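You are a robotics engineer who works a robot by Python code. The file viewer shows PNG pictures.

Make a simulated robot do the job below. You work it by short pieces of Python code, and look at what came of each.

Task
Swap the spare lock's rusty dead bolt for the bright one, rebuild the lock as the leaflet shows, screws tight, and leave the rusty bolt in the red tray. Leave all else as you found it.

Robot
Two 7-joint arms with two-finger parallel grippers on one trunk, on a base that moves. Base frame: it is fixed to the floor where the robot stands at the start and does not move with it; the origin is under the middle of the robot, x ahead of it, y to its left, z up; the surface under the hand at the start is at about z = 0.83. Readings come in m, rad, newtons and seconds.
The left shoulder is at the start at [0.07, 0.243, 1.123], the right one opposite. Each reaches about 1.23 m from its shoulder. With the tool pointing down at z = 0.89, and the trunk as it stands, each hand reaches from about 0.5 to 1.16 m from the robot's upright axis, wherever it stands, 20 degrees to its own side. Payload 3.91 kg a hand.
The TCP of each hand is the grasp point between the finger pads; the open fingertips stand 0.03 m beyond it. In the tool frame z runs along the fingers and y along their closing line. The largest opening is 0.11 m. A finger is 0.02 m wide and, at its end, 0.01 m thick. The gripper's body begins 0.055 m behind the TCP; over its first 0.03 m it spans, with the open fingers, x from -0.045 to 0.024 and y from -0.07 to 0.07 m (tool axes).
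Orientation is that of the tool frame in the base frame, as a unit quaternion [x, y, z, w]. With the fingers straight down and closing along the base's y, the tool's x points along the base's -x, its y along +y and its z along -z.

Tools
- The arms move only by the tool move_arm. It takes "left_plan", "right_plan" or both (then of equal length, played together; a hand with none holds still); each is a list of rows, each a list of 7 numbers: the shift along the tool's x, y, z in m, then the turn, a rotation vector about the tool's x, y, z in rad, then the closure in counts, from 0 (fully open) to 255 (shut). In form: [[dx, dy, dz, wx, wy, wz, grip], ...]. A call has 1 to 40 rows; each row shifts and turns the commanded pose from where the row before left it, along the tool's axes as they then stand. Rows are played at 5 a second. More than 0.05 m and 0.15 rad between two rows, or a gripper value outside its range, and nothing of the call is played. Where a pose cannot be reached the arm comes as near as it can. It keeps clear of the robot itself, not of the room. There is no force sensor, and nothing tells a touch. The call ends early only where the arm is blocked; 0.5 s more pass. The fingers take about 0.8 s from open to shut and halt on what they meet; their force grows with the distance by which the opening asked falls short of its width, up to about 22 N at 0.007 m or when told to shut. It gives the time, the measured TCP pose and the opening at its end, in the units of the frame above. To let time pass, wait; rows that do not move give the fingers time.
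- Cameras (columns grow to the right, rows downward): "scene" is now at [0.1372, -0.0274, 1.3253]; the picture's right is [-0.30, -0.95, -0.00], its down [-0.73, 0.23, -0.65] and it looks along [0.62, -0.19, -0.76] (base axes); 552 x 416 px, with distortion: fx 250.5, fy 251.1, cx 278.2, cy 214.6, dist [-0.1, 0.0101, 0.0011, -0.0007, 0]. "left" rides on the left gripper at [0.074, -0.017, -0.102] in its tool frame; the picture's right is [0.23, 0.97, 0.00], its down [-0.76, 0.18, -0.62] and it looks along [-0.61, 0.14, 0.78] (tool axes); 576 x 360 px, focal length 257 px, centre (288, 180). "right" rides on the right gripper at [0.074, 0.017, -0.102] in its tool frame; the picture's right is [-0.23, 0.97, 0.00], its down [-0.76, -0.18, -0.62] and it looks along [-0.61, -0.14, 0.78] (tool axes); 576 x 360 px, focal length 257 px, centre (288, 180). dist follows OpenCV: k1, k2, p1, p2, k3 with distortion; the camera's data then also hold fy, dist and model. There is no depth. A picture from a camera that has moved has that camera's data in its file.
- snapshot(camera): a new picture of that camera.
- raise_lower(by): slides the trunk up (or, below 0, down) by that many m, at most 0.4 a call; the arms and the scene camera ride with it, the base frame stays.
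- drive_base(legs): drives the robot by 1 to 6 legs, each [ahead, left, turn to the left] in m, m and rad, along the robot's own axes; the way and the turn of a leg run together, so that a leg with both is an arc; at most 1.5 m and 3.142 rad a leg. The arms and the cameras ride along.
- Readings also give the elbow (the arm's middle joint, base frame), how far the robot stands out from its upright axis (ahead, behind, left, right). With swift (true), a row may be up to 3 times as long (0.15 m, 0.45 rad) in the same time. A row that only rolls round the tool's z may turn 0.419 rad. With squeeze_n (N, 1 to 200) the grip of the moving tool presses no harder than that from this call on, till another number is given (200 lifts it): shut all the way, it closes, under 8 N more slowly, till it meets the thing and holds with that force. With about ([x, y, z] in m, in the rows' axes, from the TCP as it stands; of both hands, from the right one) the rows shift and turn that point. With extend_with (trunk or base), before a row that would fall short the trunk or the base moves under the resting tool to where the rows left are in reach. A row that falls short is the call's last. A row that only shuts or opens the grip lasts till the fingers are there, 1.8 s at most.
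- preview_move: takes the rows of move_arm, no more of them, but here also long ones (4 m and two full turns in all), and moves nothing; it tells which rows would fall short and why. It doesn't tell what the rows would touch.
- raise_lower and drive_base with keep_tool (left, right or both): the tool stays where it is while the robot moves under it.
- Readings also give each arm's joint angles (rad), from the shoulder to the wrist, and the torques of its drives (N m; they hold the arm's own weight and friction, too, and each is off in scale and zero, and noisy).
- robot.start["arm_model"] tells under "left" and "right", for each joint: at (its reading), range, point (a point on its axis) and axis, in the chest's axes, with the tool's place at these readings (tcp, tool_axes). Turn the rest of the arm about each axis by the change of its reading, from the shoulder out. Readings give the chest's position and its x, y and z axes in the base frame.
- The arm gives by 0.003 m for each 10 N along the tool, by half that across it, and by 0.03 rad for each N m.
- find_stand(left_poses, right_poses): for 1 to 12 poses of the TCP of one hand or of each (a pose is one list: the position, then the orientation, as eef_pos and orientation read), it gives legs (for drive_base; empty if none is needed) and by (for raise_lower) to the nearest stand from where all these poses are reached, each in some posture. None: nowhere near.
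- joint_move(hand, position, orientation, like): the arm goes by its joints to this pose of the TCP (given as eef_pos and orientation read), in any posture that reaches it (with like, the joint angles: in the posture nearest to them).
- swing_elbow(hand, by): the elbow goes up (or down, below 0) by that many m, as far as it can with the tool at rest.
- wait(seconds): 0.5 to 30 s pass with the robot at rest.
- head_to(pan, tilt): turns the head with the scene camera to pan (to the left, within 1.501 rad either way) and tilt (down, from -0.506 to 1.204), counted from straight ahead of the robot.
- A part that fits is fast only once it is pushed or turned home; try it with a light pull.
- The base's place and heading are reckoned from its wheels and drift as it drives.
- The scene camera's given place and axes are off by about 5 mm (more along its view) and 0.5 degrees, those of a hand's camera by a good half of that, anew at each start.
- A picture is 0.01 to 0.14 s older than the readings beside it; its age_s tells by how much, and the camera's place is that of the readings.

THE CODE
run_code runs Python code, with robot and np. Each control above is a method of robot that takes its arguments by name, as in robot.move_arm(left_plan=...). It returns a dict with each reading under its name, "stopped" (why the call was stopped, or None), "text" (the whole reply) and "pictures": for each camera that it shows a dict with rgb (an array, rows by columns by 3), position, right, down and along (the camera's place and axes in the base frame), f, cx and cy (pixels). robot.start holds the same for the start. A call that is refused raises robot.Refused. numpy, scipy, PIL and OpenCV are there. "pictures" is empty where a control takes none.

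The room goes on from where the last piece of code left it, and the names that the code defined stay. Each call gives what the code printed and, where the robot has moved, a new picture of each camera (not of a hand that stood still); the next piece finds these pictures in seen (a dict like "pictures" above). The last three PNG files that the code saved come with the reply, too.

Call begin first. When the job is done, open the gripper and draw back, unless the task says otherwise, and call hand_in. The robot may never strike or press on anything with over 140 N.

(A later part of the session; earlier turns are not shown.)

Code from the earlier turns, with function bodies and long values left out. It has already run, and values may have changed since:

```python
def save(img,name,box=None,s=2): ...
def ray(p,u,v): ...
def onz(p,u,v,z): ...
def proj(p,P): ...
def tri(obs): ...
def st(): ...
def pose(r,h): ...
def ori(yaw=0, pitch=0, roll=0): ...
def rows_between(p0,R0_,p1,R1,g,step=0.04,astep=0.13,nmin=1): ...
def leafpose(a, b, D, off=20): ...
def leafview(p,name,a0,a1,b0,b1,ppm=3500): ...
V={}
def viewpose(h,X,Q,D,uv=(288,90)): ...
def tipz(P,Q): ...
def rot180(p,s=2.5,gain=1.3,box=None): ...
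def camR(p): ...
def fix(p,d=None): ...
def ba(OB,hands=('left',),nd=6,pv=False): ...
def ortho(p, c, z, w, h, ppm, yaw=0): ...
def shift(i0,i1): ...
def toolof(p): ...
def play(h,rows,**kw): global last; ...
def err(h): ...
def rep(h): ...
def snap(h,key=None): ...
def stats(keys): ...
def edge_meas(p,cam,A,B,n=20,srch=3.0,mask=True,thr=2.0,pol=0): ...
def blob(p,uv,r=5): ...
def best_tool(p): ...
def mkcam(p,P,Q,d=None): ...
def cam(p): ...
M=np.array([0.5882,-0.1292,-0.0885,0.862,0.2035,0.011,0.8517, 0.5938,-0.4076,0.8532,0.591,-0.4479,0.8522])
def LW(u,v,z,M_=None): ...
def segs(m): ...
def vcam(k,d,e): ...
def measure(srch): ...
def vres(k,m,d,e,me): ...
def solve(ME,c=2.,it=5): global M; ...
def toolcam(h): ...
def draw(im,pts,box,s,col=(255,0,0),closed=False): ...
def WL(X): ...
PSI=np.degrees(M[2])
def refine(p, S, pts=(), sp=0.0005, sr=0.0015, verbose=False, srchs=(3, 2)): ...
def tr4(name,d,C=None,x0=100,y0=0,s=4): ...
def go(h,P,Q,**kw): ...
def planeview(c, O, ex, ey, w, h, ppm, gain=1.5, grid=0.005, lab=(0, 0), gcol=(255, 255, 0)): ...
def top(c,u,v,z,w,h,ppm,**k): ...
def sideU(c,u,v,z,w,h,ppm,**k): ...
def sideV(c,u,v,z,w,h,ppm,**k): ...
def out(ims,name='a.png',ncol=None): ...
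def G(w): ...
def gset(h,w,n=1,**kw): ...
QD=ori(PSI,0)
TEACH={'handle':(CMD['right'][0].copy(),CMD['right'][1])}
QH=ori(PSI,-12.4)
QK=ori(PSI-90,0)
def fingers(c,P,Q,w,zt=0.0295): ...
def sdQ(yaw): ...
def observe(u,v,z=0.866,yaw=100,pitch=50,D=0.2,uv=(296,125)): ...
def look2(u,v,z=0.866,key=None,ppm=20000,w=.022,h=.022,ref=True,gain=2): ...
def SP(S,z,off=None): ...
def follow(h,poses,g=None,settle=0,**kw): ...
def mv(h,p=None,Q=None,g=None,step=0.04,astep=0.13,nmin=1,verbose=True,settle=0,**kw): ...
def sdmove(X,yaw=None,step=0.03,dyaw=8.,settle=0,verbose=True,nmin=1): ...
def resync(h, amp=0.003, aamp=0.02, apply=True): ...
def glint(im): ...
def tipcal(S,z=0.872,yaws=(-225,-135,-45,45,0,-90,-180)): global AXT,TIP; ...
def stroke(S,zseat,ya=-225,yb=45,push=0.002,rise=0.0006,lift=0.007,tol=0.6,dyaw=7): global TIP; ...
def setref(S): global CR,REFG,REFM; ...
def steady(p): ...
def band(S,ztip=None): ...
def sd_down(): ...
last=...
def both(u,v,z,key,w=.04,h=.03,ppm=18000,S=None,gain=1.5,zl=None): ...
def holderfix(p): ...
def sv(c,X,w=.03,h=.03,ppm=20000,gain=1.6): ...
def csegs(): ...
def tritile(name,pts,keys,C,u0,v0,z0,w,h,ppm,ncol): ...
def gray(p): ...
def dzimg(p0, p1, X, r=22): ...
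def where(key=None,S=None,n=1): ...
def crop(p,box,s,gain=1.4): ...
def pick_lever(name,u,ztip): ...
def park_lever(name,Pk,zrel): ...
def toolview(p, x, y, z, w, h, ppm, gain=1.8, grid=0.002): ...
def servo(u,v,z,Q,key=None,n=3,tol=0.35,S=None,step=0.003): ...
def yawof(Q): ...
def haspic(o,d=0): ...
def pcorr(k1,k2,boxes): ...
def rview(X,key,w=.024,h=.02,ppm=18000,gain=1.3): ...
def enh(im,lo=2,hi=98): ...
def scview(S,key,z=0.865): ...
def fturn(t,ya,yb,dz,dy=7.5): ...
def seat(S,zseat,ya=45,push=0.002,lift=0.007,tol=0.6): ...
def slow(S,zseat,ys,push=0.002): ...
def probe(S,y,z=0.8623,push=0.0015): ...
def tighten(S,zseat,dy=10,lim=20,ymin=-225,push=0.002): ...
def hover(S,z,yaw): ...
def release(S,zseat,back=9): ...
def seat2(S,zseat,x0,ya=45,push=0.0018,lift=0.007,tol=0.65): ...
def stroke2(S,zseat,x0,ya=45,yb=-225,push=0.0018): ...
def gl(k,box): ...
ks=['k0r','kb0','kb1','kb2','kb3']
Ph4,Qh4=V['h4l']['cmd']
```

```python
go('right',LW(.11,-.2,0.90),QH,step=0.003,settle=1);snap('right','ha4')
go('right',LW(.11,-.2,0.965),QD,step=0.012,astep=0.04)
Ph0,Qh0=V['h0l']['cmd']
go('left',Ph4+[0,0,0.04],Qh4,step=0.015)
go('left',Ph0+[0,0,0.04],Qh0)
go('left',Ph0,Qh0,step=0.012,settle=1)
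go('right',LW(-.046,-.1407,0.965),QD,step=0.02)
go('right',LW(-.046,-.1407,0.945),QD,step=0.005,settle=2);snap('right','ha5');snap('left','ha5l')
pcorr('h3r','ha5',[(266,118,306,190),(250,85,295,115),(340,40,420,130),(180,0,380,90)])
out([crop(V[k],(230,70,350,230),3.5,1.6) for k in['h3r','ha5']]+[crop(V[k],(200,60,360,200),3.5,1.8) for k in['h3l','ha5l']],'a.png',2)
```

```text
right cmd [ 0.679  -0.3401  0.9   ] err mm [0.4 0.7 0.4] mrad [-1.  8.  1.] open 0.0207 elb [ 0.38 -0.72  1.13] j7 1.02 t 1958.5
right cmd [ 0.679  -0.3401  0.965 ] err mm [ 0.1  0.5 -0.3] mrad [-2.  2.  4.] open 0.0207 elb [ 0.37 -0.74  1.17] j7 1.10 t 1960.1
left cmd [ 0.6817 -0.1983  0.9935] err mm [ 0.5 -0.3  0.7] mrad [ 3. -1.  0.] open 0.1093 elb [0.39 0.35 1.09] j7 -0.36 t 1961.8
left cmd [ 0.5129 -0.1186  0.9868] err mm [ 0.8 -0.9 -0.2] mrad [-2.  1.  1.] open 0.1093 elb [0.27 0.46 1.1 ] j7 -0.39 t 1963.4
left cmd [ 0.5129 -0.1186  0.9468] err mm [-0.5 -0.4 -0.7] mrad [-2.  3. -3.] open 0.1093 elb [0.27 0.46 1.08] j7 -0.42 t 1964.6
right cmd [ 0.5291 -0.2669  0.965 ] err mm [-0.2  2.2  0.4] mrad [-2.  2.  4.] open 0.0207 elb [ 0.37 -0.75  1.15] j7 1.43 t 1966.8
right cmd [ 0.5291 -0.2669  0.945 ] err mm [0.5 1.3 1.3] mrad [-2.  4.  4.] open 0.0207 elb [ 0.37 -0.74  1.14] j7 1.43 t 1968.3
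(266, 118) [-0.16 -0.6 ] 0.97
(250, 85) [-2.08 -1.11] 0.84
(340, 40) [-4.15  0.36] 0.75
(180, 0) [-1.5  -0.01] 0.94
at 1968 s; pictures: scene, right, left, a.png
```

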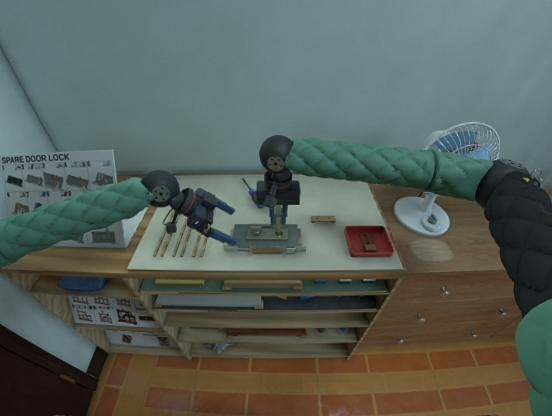

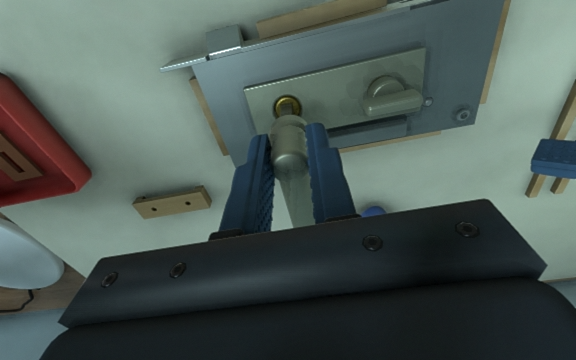

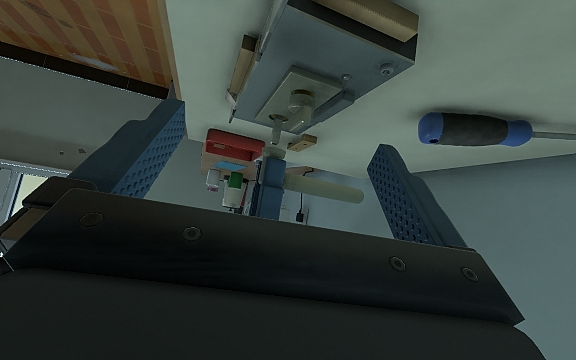

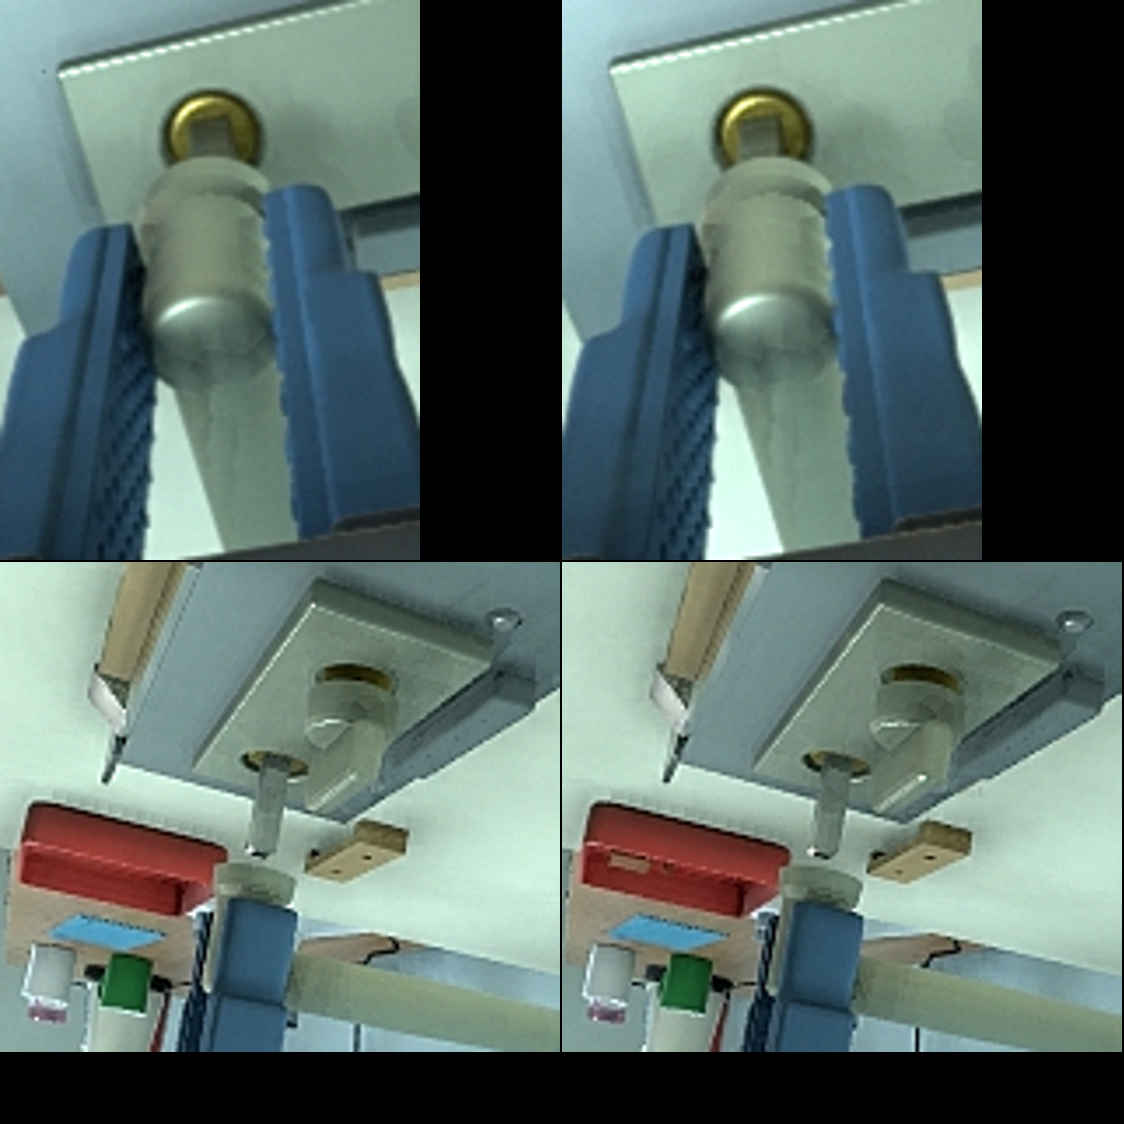

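```python
go('right',LW(-.0469,-.1427,0.945),QD,step=0.002,settle=2);snap('right','ha6');snap('left','ha6l')
pcorr('h3r','ha6',[(266,118,306,190),(270,88,310,116),(180,0,380,90)])
for k in['h1r','h2r','h3r','ha6']:
    c=refine(V[k],segs(M));print(k,(WL(c['tool'][0])*1000).round(1),((c['tool'][1]*QD.inv()).as_rotvec()*1000).round(1))
out([crop(V[k],(255,85,325,155),7,1.6) for k in['h3r','ha6']]+[crop(V[k],(240,105,310,175),7,1.8) for k in['h3l','ha6l']],'a.png',2)
```

```text
right cmd [ 0.528  -0.2688  0.945 ] err mm [0.7 1.1 0.4] mrad [-2.  4.  4.] open 0.0207 elb [ 0.37 -0.74  1.14] j7 1.42 t 1969.2
(266, 118) [-0.13 -0.62] 0.95
(270, 88) [-0.05 -1.16] 0.97
(180, 0) [ 0.52 -0.79] 0.91
h1r [ -46.4 -141.1  909.7] [-2.7 -0.3 -0.6]
h2r [ -46.5 -141.1  916. ] [-3.7 -1.4 -0.7]
h3r [ -46.6 -141.6  944.8] [-3.4 -1.2 -0.7]
ha6 [ -46.6 -141.9  945.3] [-1.2  2.1  5.1]
at 1969 s; pictures: scene, a.png
```

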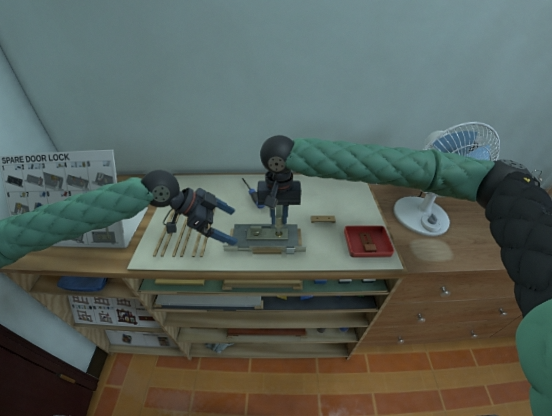

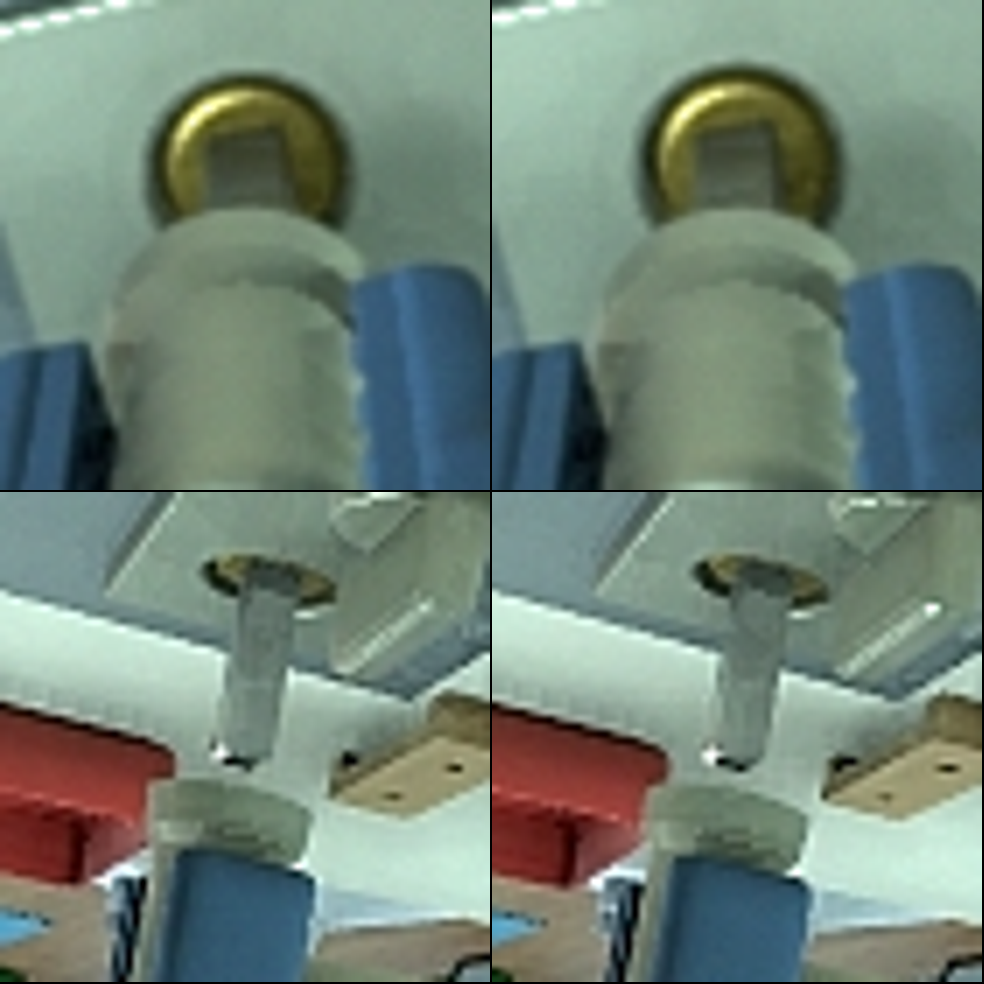

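```python
QD2=ori(PSI-0.3,0)
go('right',LW(-.0472,-.1424,0.9355),QD2,step=0.001,settle=2);snap('right','ha7');snap('left','ha7l')
c=refine(V['ha7'],segs(M));print((WL(c['tool'][0])*1000).round(1))
pcorr('ha6','ha7',[(266,118,306,190)])
out([crop(V['ha7'],(255,85,325,155),7,1.6),crop(V['ha7l'],(240,105,310,175),7,1.8)],'a.png',2)
```

```text
right cmd [ 0.5277 -0.2685  0.9355] err mm [1.1 0.6 1.6] mrad [-3.  9. -1.] open 0.0207 elb [ 0.37 -0.74  1.13] j7 1.43 t 1971.7
[ -46.8 -141.6  935.8]
(266, 118) [-0.06  0.1 ] 0.94
at 1972 s; pictures: scene, right, a.png
```

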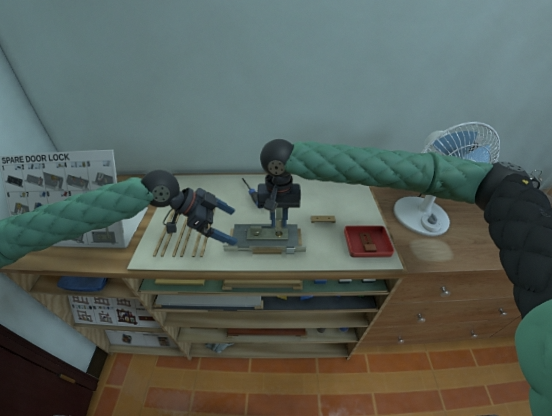

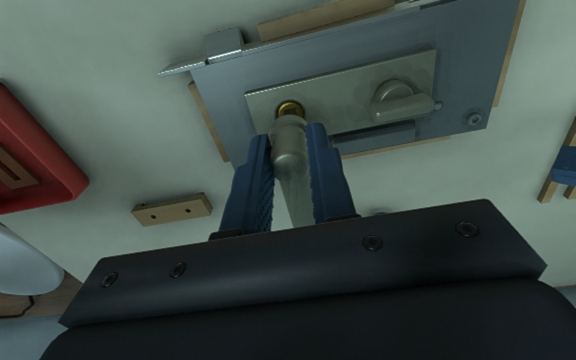

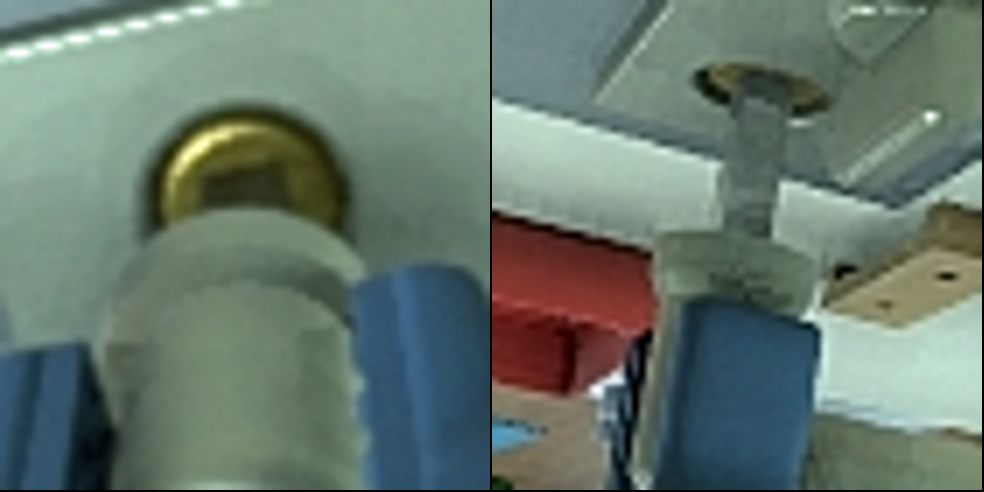

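```python
for z in(0.931,0.924,0.917,0.912):
    mv('right',LW(-.0472,-.1422,z),QD2,step=0.0012,settle=1,verbose=False);p=snap('right','ha8');c=refine(p,segs(M));w=WL(c['tool'][0])*1000
    print(z,w.round(1),err('right')[0].round(1),err('right')[1].round(0))
    if w[2]-z*1000>2 and err('right')[0][2]>2: print('lag');break
snap('left','ha8l')
pcorr('ha6','ha8',[(266,118,306,190)])
out([crop(V['ha8'],(255,85,325,155),6,1.6)]+[crop(V[k],(240,90,310,160),6,1.8) for k in['h0l','h2l','ha8l']],'a.png',4)
```

```text
0.931 [ -47.9 -141.5  931.3] [-1.   0.1  1.4] [-3.  9. -1.]
0.924 [ -47.4 -141.4  924.6] [0.2 0.7 1.1] [-3.  9. -1.]
0.917 [ -47.4 -141.   917.2] [-0.1  0.5  0.1] [-3.  9. -1.]
0.912 [ -47.3 -141.3  912.8] [-0.5  0.3  1. ] [-3.  9. -1.]
(266, 118) [-0.15  0.08] 0.85
at 1977 s; pictures: scene, right, a.png
```

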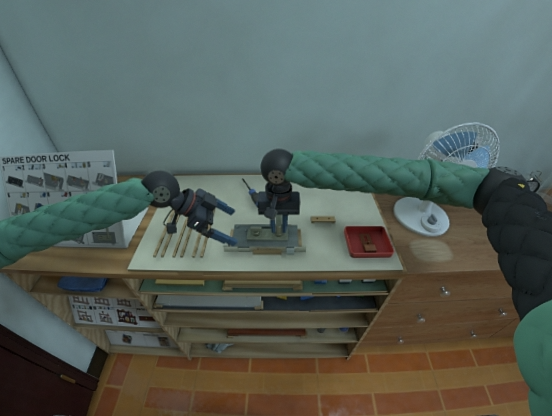

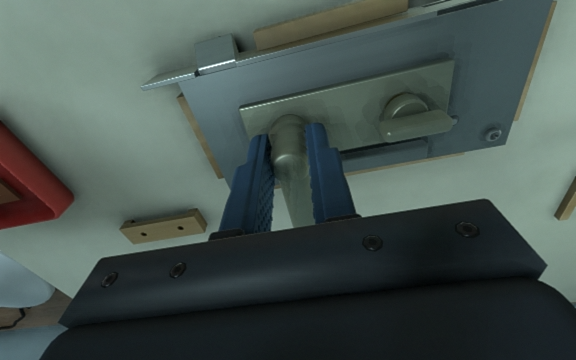

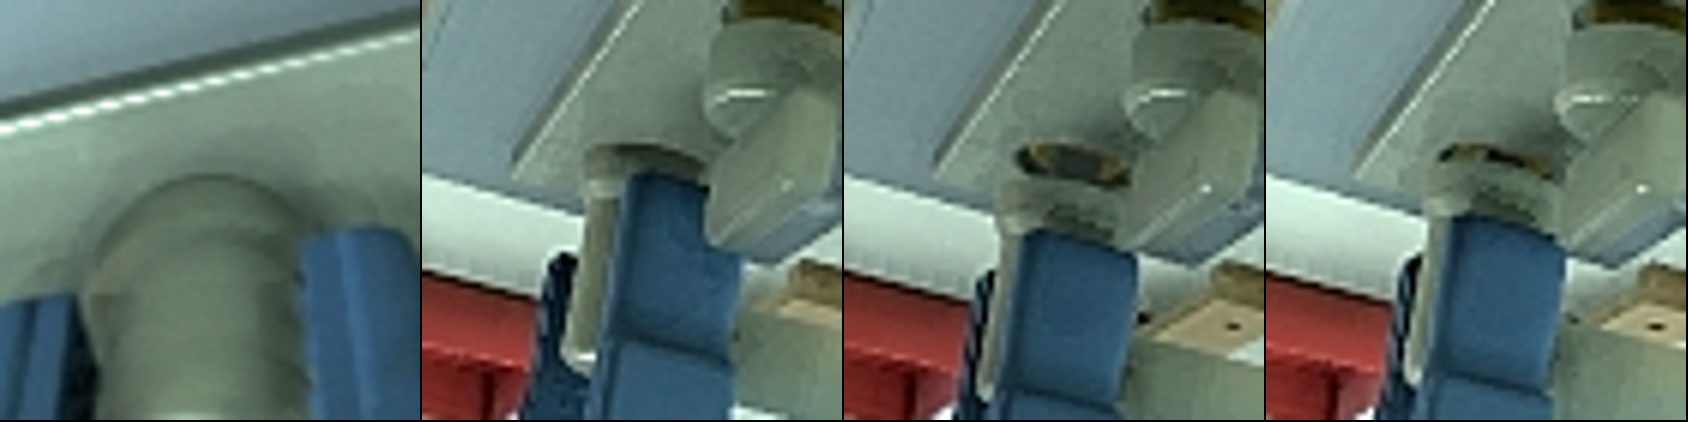

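```python
mv('right',LW(-.0467,-.1420,0.906),QD2,step=0.0008,settle=3);p=snap('right','ha9');snap('left','ha9l');print((WL(refine(p,segs(M))['tool'][0])*1000).round(1))
mv('right',LW(-.0467,-.1420,0.9092),QD2,step=0.001,settle=2);p=snap('right','ha10');snap('left','ha10l');print((WL(refine(p,segs(M))['tool'][0])*1000).round(1))
gset('right',0.03,2);gset('right',0.045,2);snap('right','ha11');snap('left','ha11l')
out([crop(V[k],(240,90,310,160),6,1.8) for k in['h0l','ha9l','ha10l','ha11l']],'a.png',4)
out([crop(V[k],(230,80,350,230),3.5,1.6) for k in['h0r','ha11']],'b.png')
pcorr('h0l','ha11l',[(262,108,276,156),(300,130,376,200),(280,50,370,110)])
```

```text
right cmd [ 0.5283 -0.268   0.906 ] err mm [-0.4  0.9  3.5] mrad [ 0.  0. -1.] open 0.0207 elb [ 0.36 -0.74  1.12] j7 1.42 t 1979.5
[ -45.6 -142.   908.2]
right cmd [ 0.5283 -0.268   0.9092] err mm [-0.4  0.9  0.4] mrad [ 0.  0. -1.] open 0.0207 elb [ 0.36 -0.75  1.12] j7 1.43 t 1980.8
[ -46.7 -141.   910.1]
right opening 0.0296 None
right opening 0.0444 None
(262, 108) [0.67 0.53] 0.91
(300, 130) [-0.23  0.73] 0.86
(280, 50) [2.11 0.74] 0.96
at 1983 s; pictures: scene, right, a.png, b.png
```

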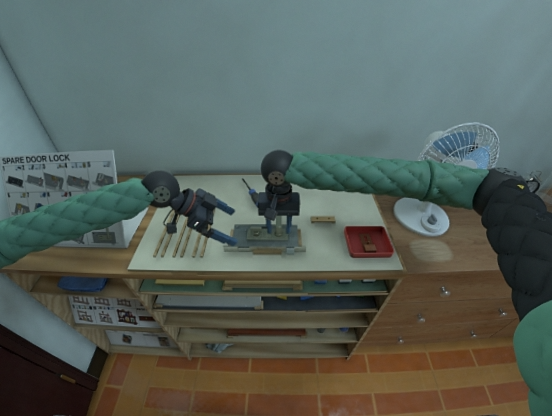

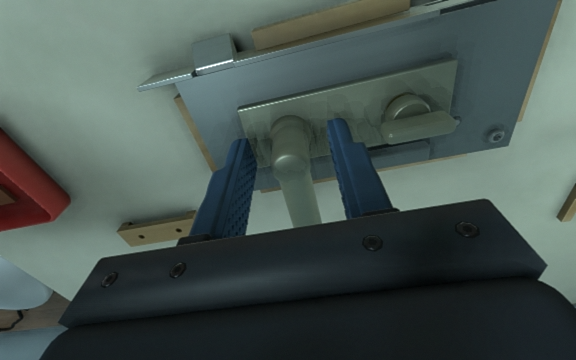

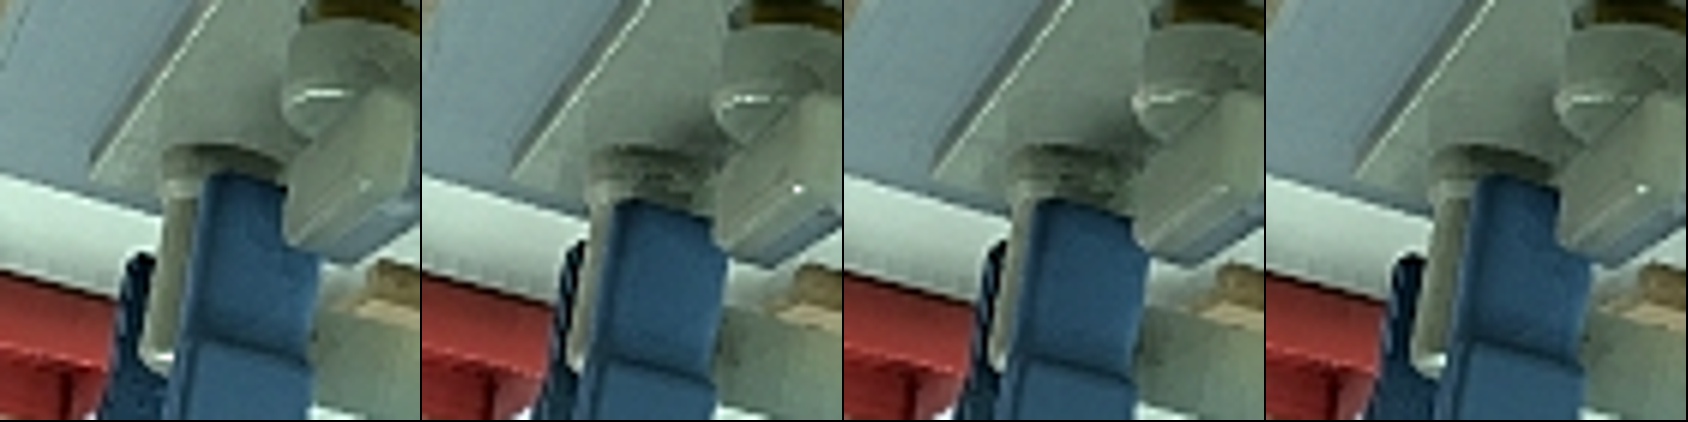

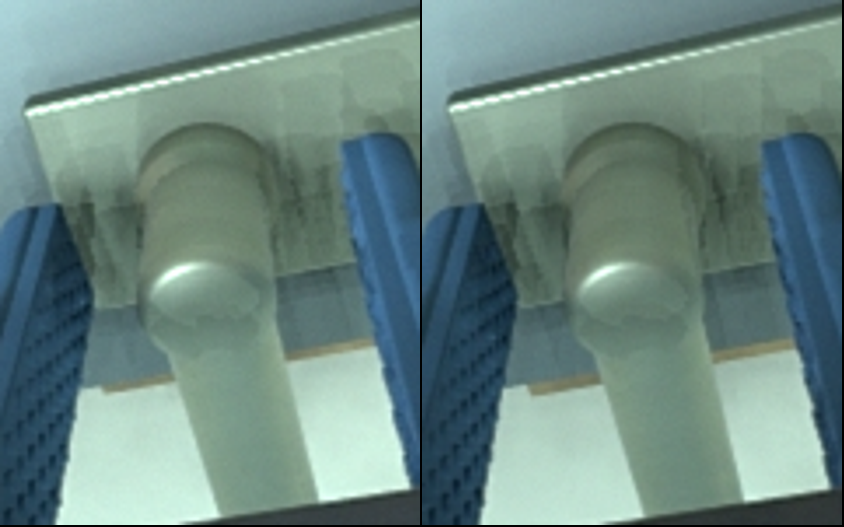

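```python
go('right',LW(-.0467,-.142,0.99),QD,step=0.012)
go('right',LW(-.10,-.42,1.03),ori(PSI+15,0),g=0)
go('left',Ph0+[0,0,0.06],Qh0,step=0.015)
ims=[]
for k in['cl22','cl20','cl23']:
    go('left',*V[k]['cmd'],settle=2);snap('left','f_'+k)
    ims+=[crop(V[k],(0,0,576,250),1.3,1.6),crop(V['f_'+k],(0,0,576,250),1.3,1.6)]
out(ims,'a.png',2)
c0=refine(V['cl23'],segs(M));c1=refine(V['f_cl23'],segs(M))
out([top(c0,-.04,-.1,.865,.25,.14,3600),top(c1,-.04,-.1,.865,.25,.14,3600)],'b.png',1)
```

```text
right cmd [ 0.5282 -0.2681  0.99  ] err mm [-1.2  0.   0.5] mrad [-1.  6.  2.] open 0.0444 elb [ 0.37 -0.75  1.16] j7 1.43 t 1984.4
right cmd [ 0.4497 -0.54    1.03  ] err mm [-0.8 -0.4  2.9] mrad [ 4. -1.  0.] open 0.1099 elb [ 0.14 -0.95  1.2 ] j7 0.84 t 1987.1
left cmd [ 0.5129 -0.1187  1.0068] err mm [-0.1 -1.2  0.5] mrad [-2. -0. -2.] open 0.1093 elb [0.27 0.46 1.11] j7 -0.38 t 1989.3
left cmd [ 0.471  -0.3124  1.0168] err mm [ 0.2 -1.  -1.1] mrad [ 4. -3. -1.] open 0.1093 elb [0.49 0.16 1.17] j7 1.72 t 1993.5
left cmd [ 0.5143 -0.2401  1.0006] err mm [ 1.1 -0.4 -1.2] mrad [-2.  1.  0.] open 0.1093 elb [0.44 0.29 1.18] j7 0.79 t 1995.6
left cmd [ 0.5434 -0.2073  1.0127] err mm [ 0.9 -0.2 -0.4] mrad [ 4. -0.  0.] open 0.1093 elb [0.42 0.31 1.16] j7 1.31 t 1997.7
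at 1998 s; pictures: scene, right, left, a.png, b.png
```

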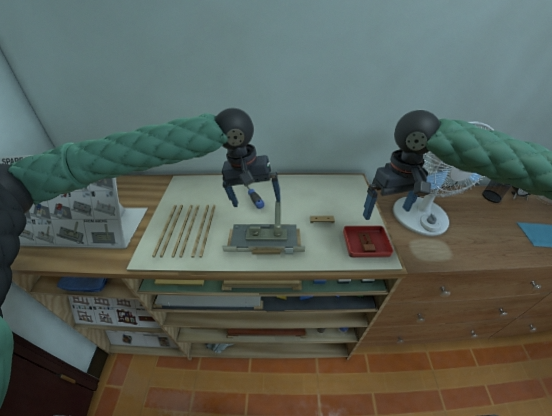

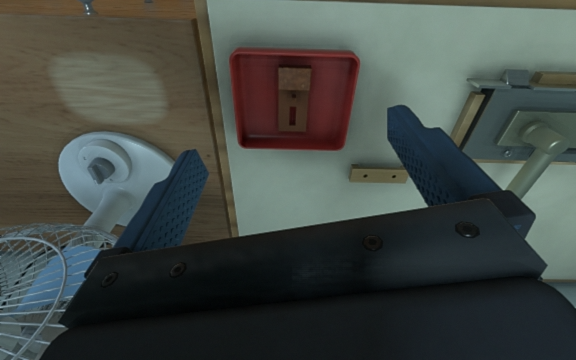

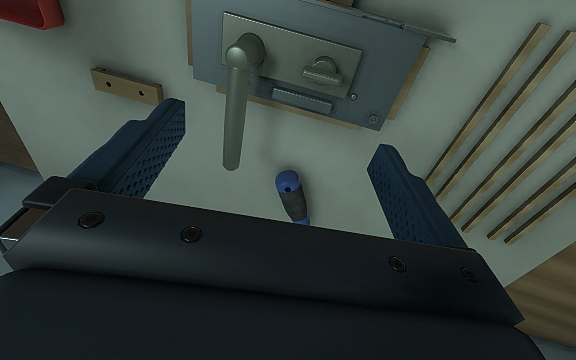

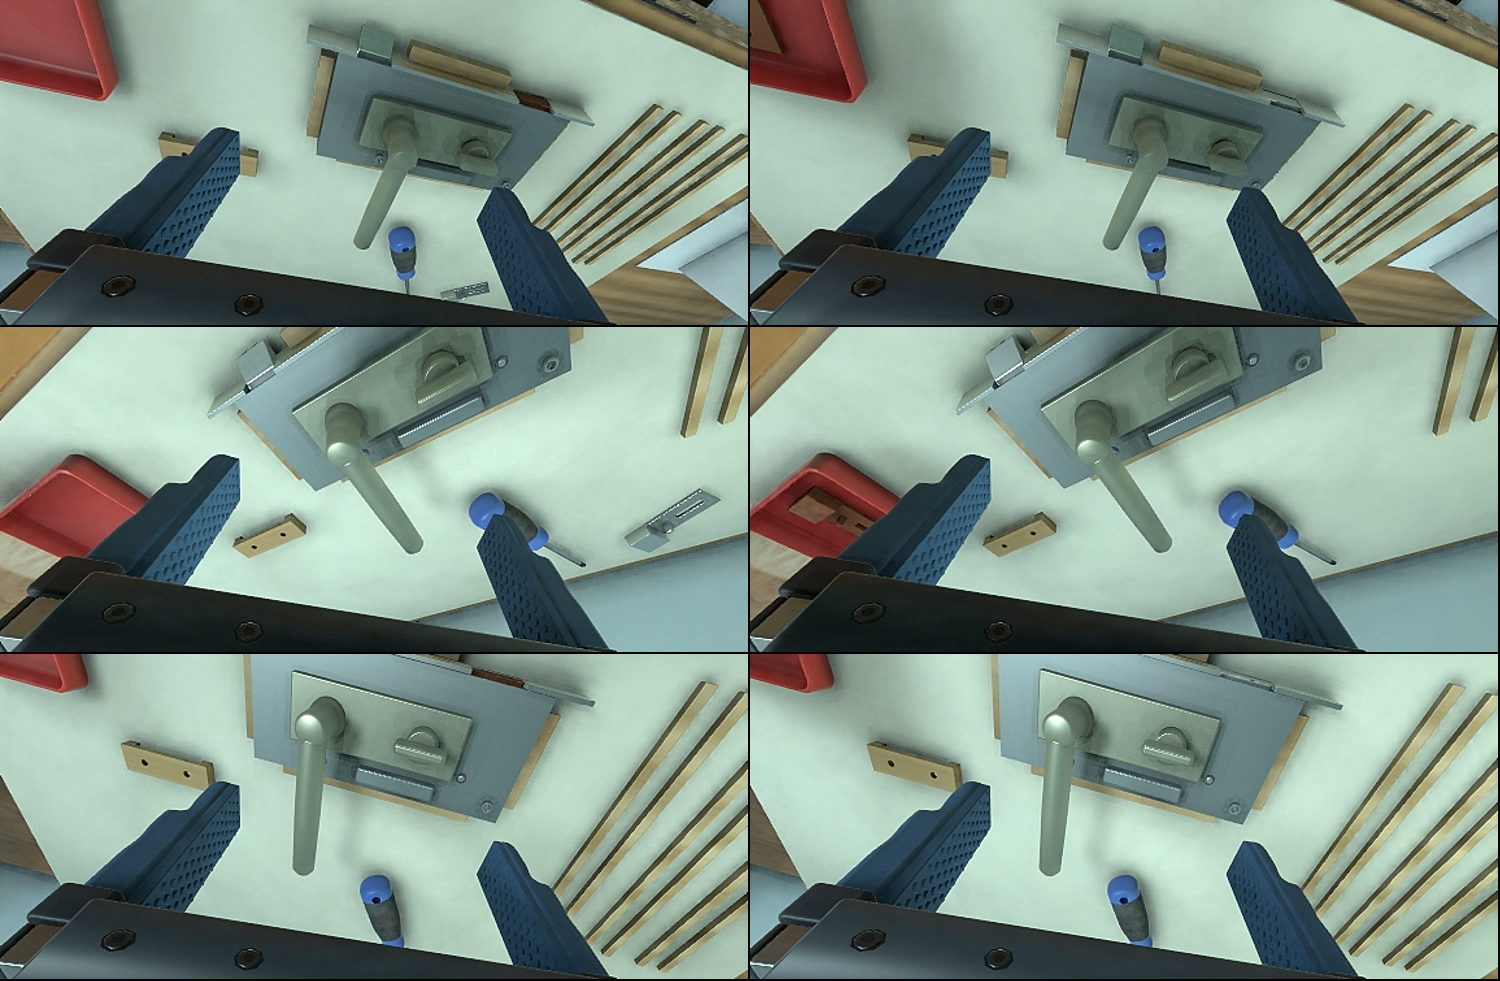

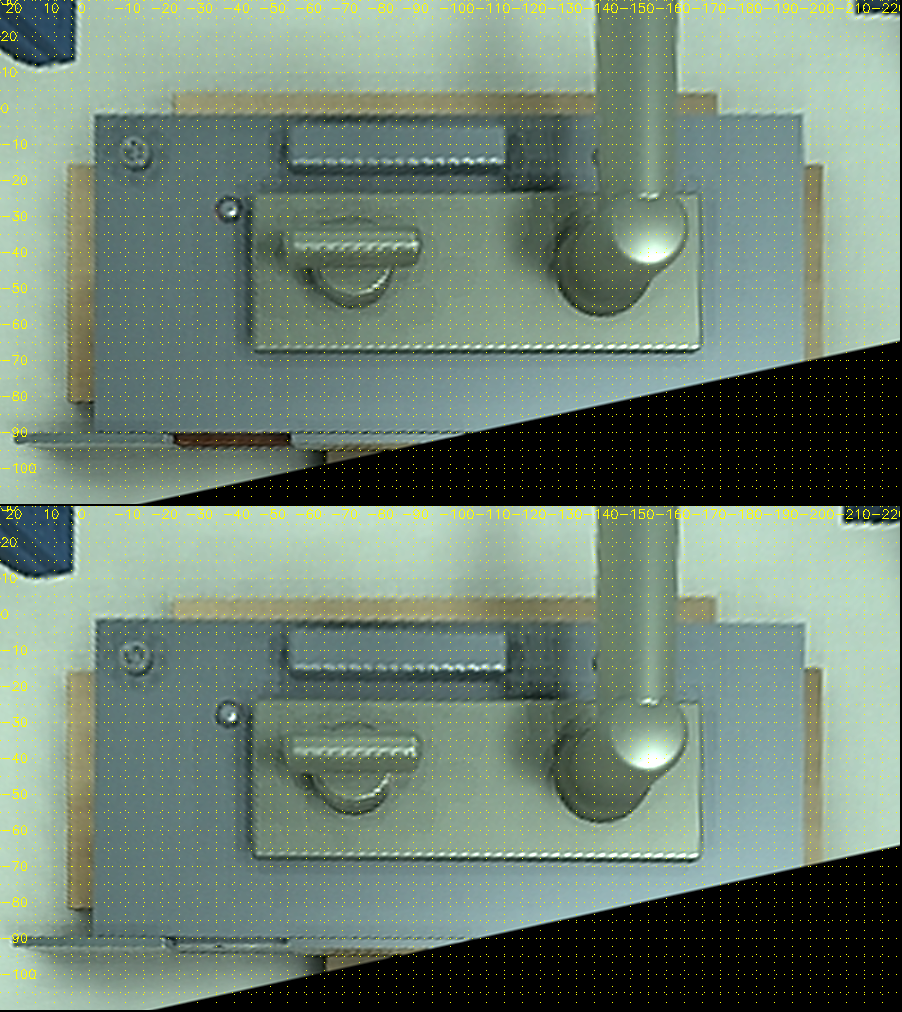

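```python
go('left',LW(-.10,.0,1.06),QD)
go('left',LW(-.20,.20,1.08),QD,settle=1)
go('right',LW(-.22,-.50,1.06),ori(PSI+25,0),settle=1)
robot.wait(seconds=2)
p=robot.snapshot(camera='scene')['pictures']['scene']
p0=robot.start['pictures']['scene']
print(last['left_opening'],last['right_opening'])
out([crop(p0,(0,0,552,416),1.5,1.4),crop(p,(0,0,552,416),1.5,1.4)],'a.png')
```

```text
left cmd [ 0.4882 -0.1218  1.06  ] err mm [-0.4 -1.3 -0.4] mrad [ 4.  2. -0.] open 0.1093 elb [0.39 0.36 1.2 ] j7 1.37 t 1999.4
left cmd [0.4069 0.0865 1.08  ] err mm [-0.5 -1.3 -0.4] mrad [ 2.  2. -0.] open 0.1093 elb [0.18 0.53 1.22] j7 1.09 t 2002.0
right cmd [ 0.323  -0.6087  1.06  ] err mm [-0.3  0.9 -0.2] mrad [ 4.  1. -6.] open 0.1099 elb [-0.01 -0.99  1.22] j7 0.60 t 2003.6
0.1093 0.1099
at 2006 s; pictures: scene, right, left, a.png
```

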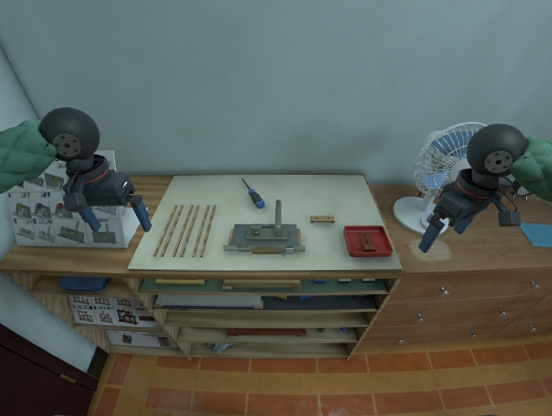

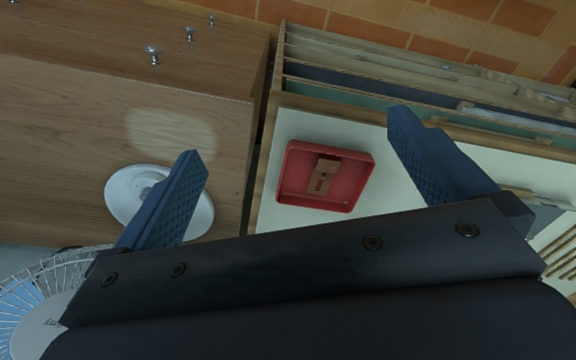

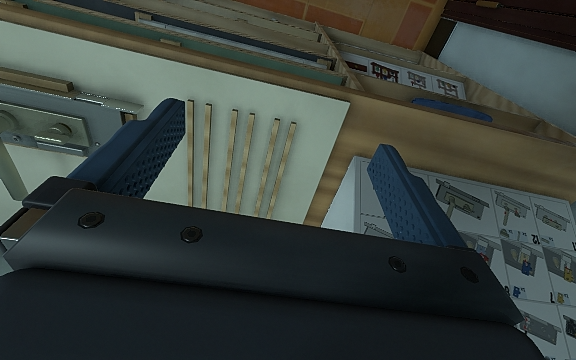

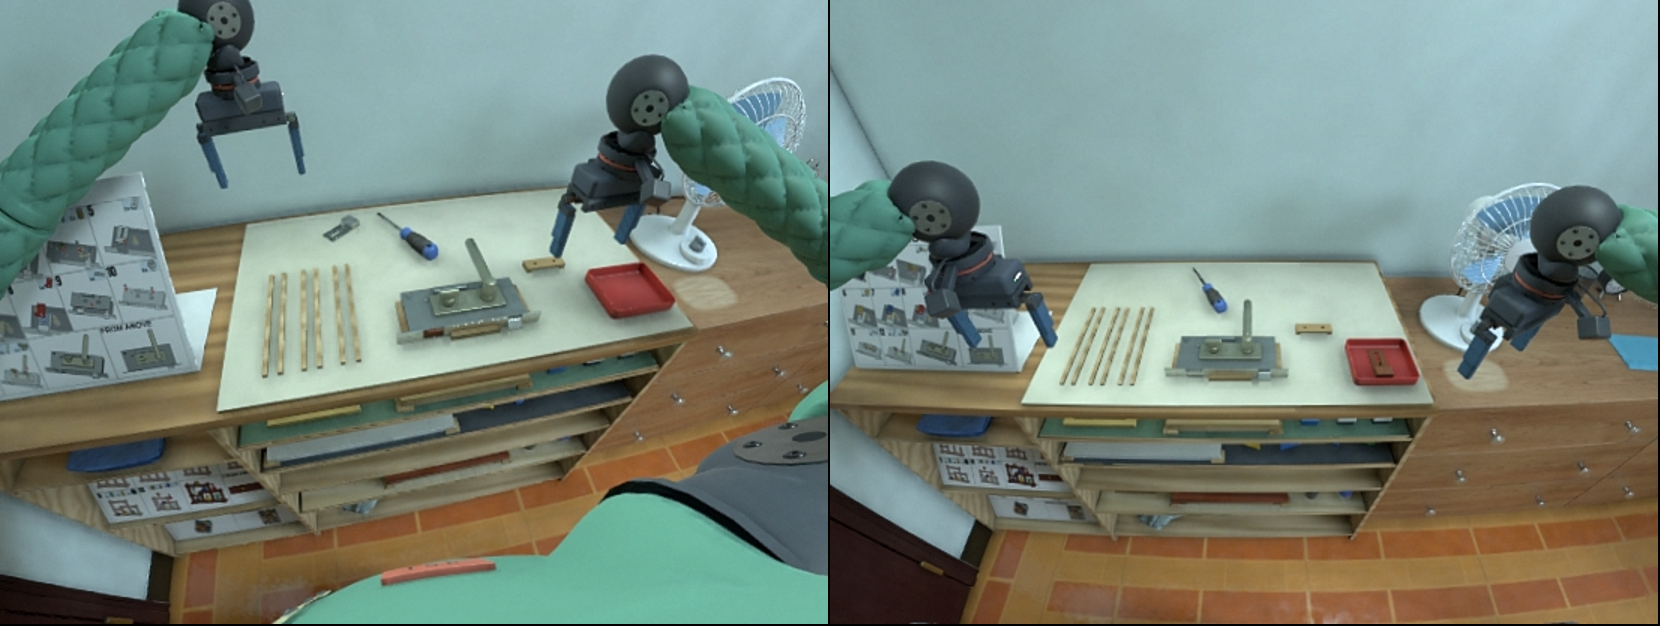

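Request:
hand_in()

```text
Handed in.
```

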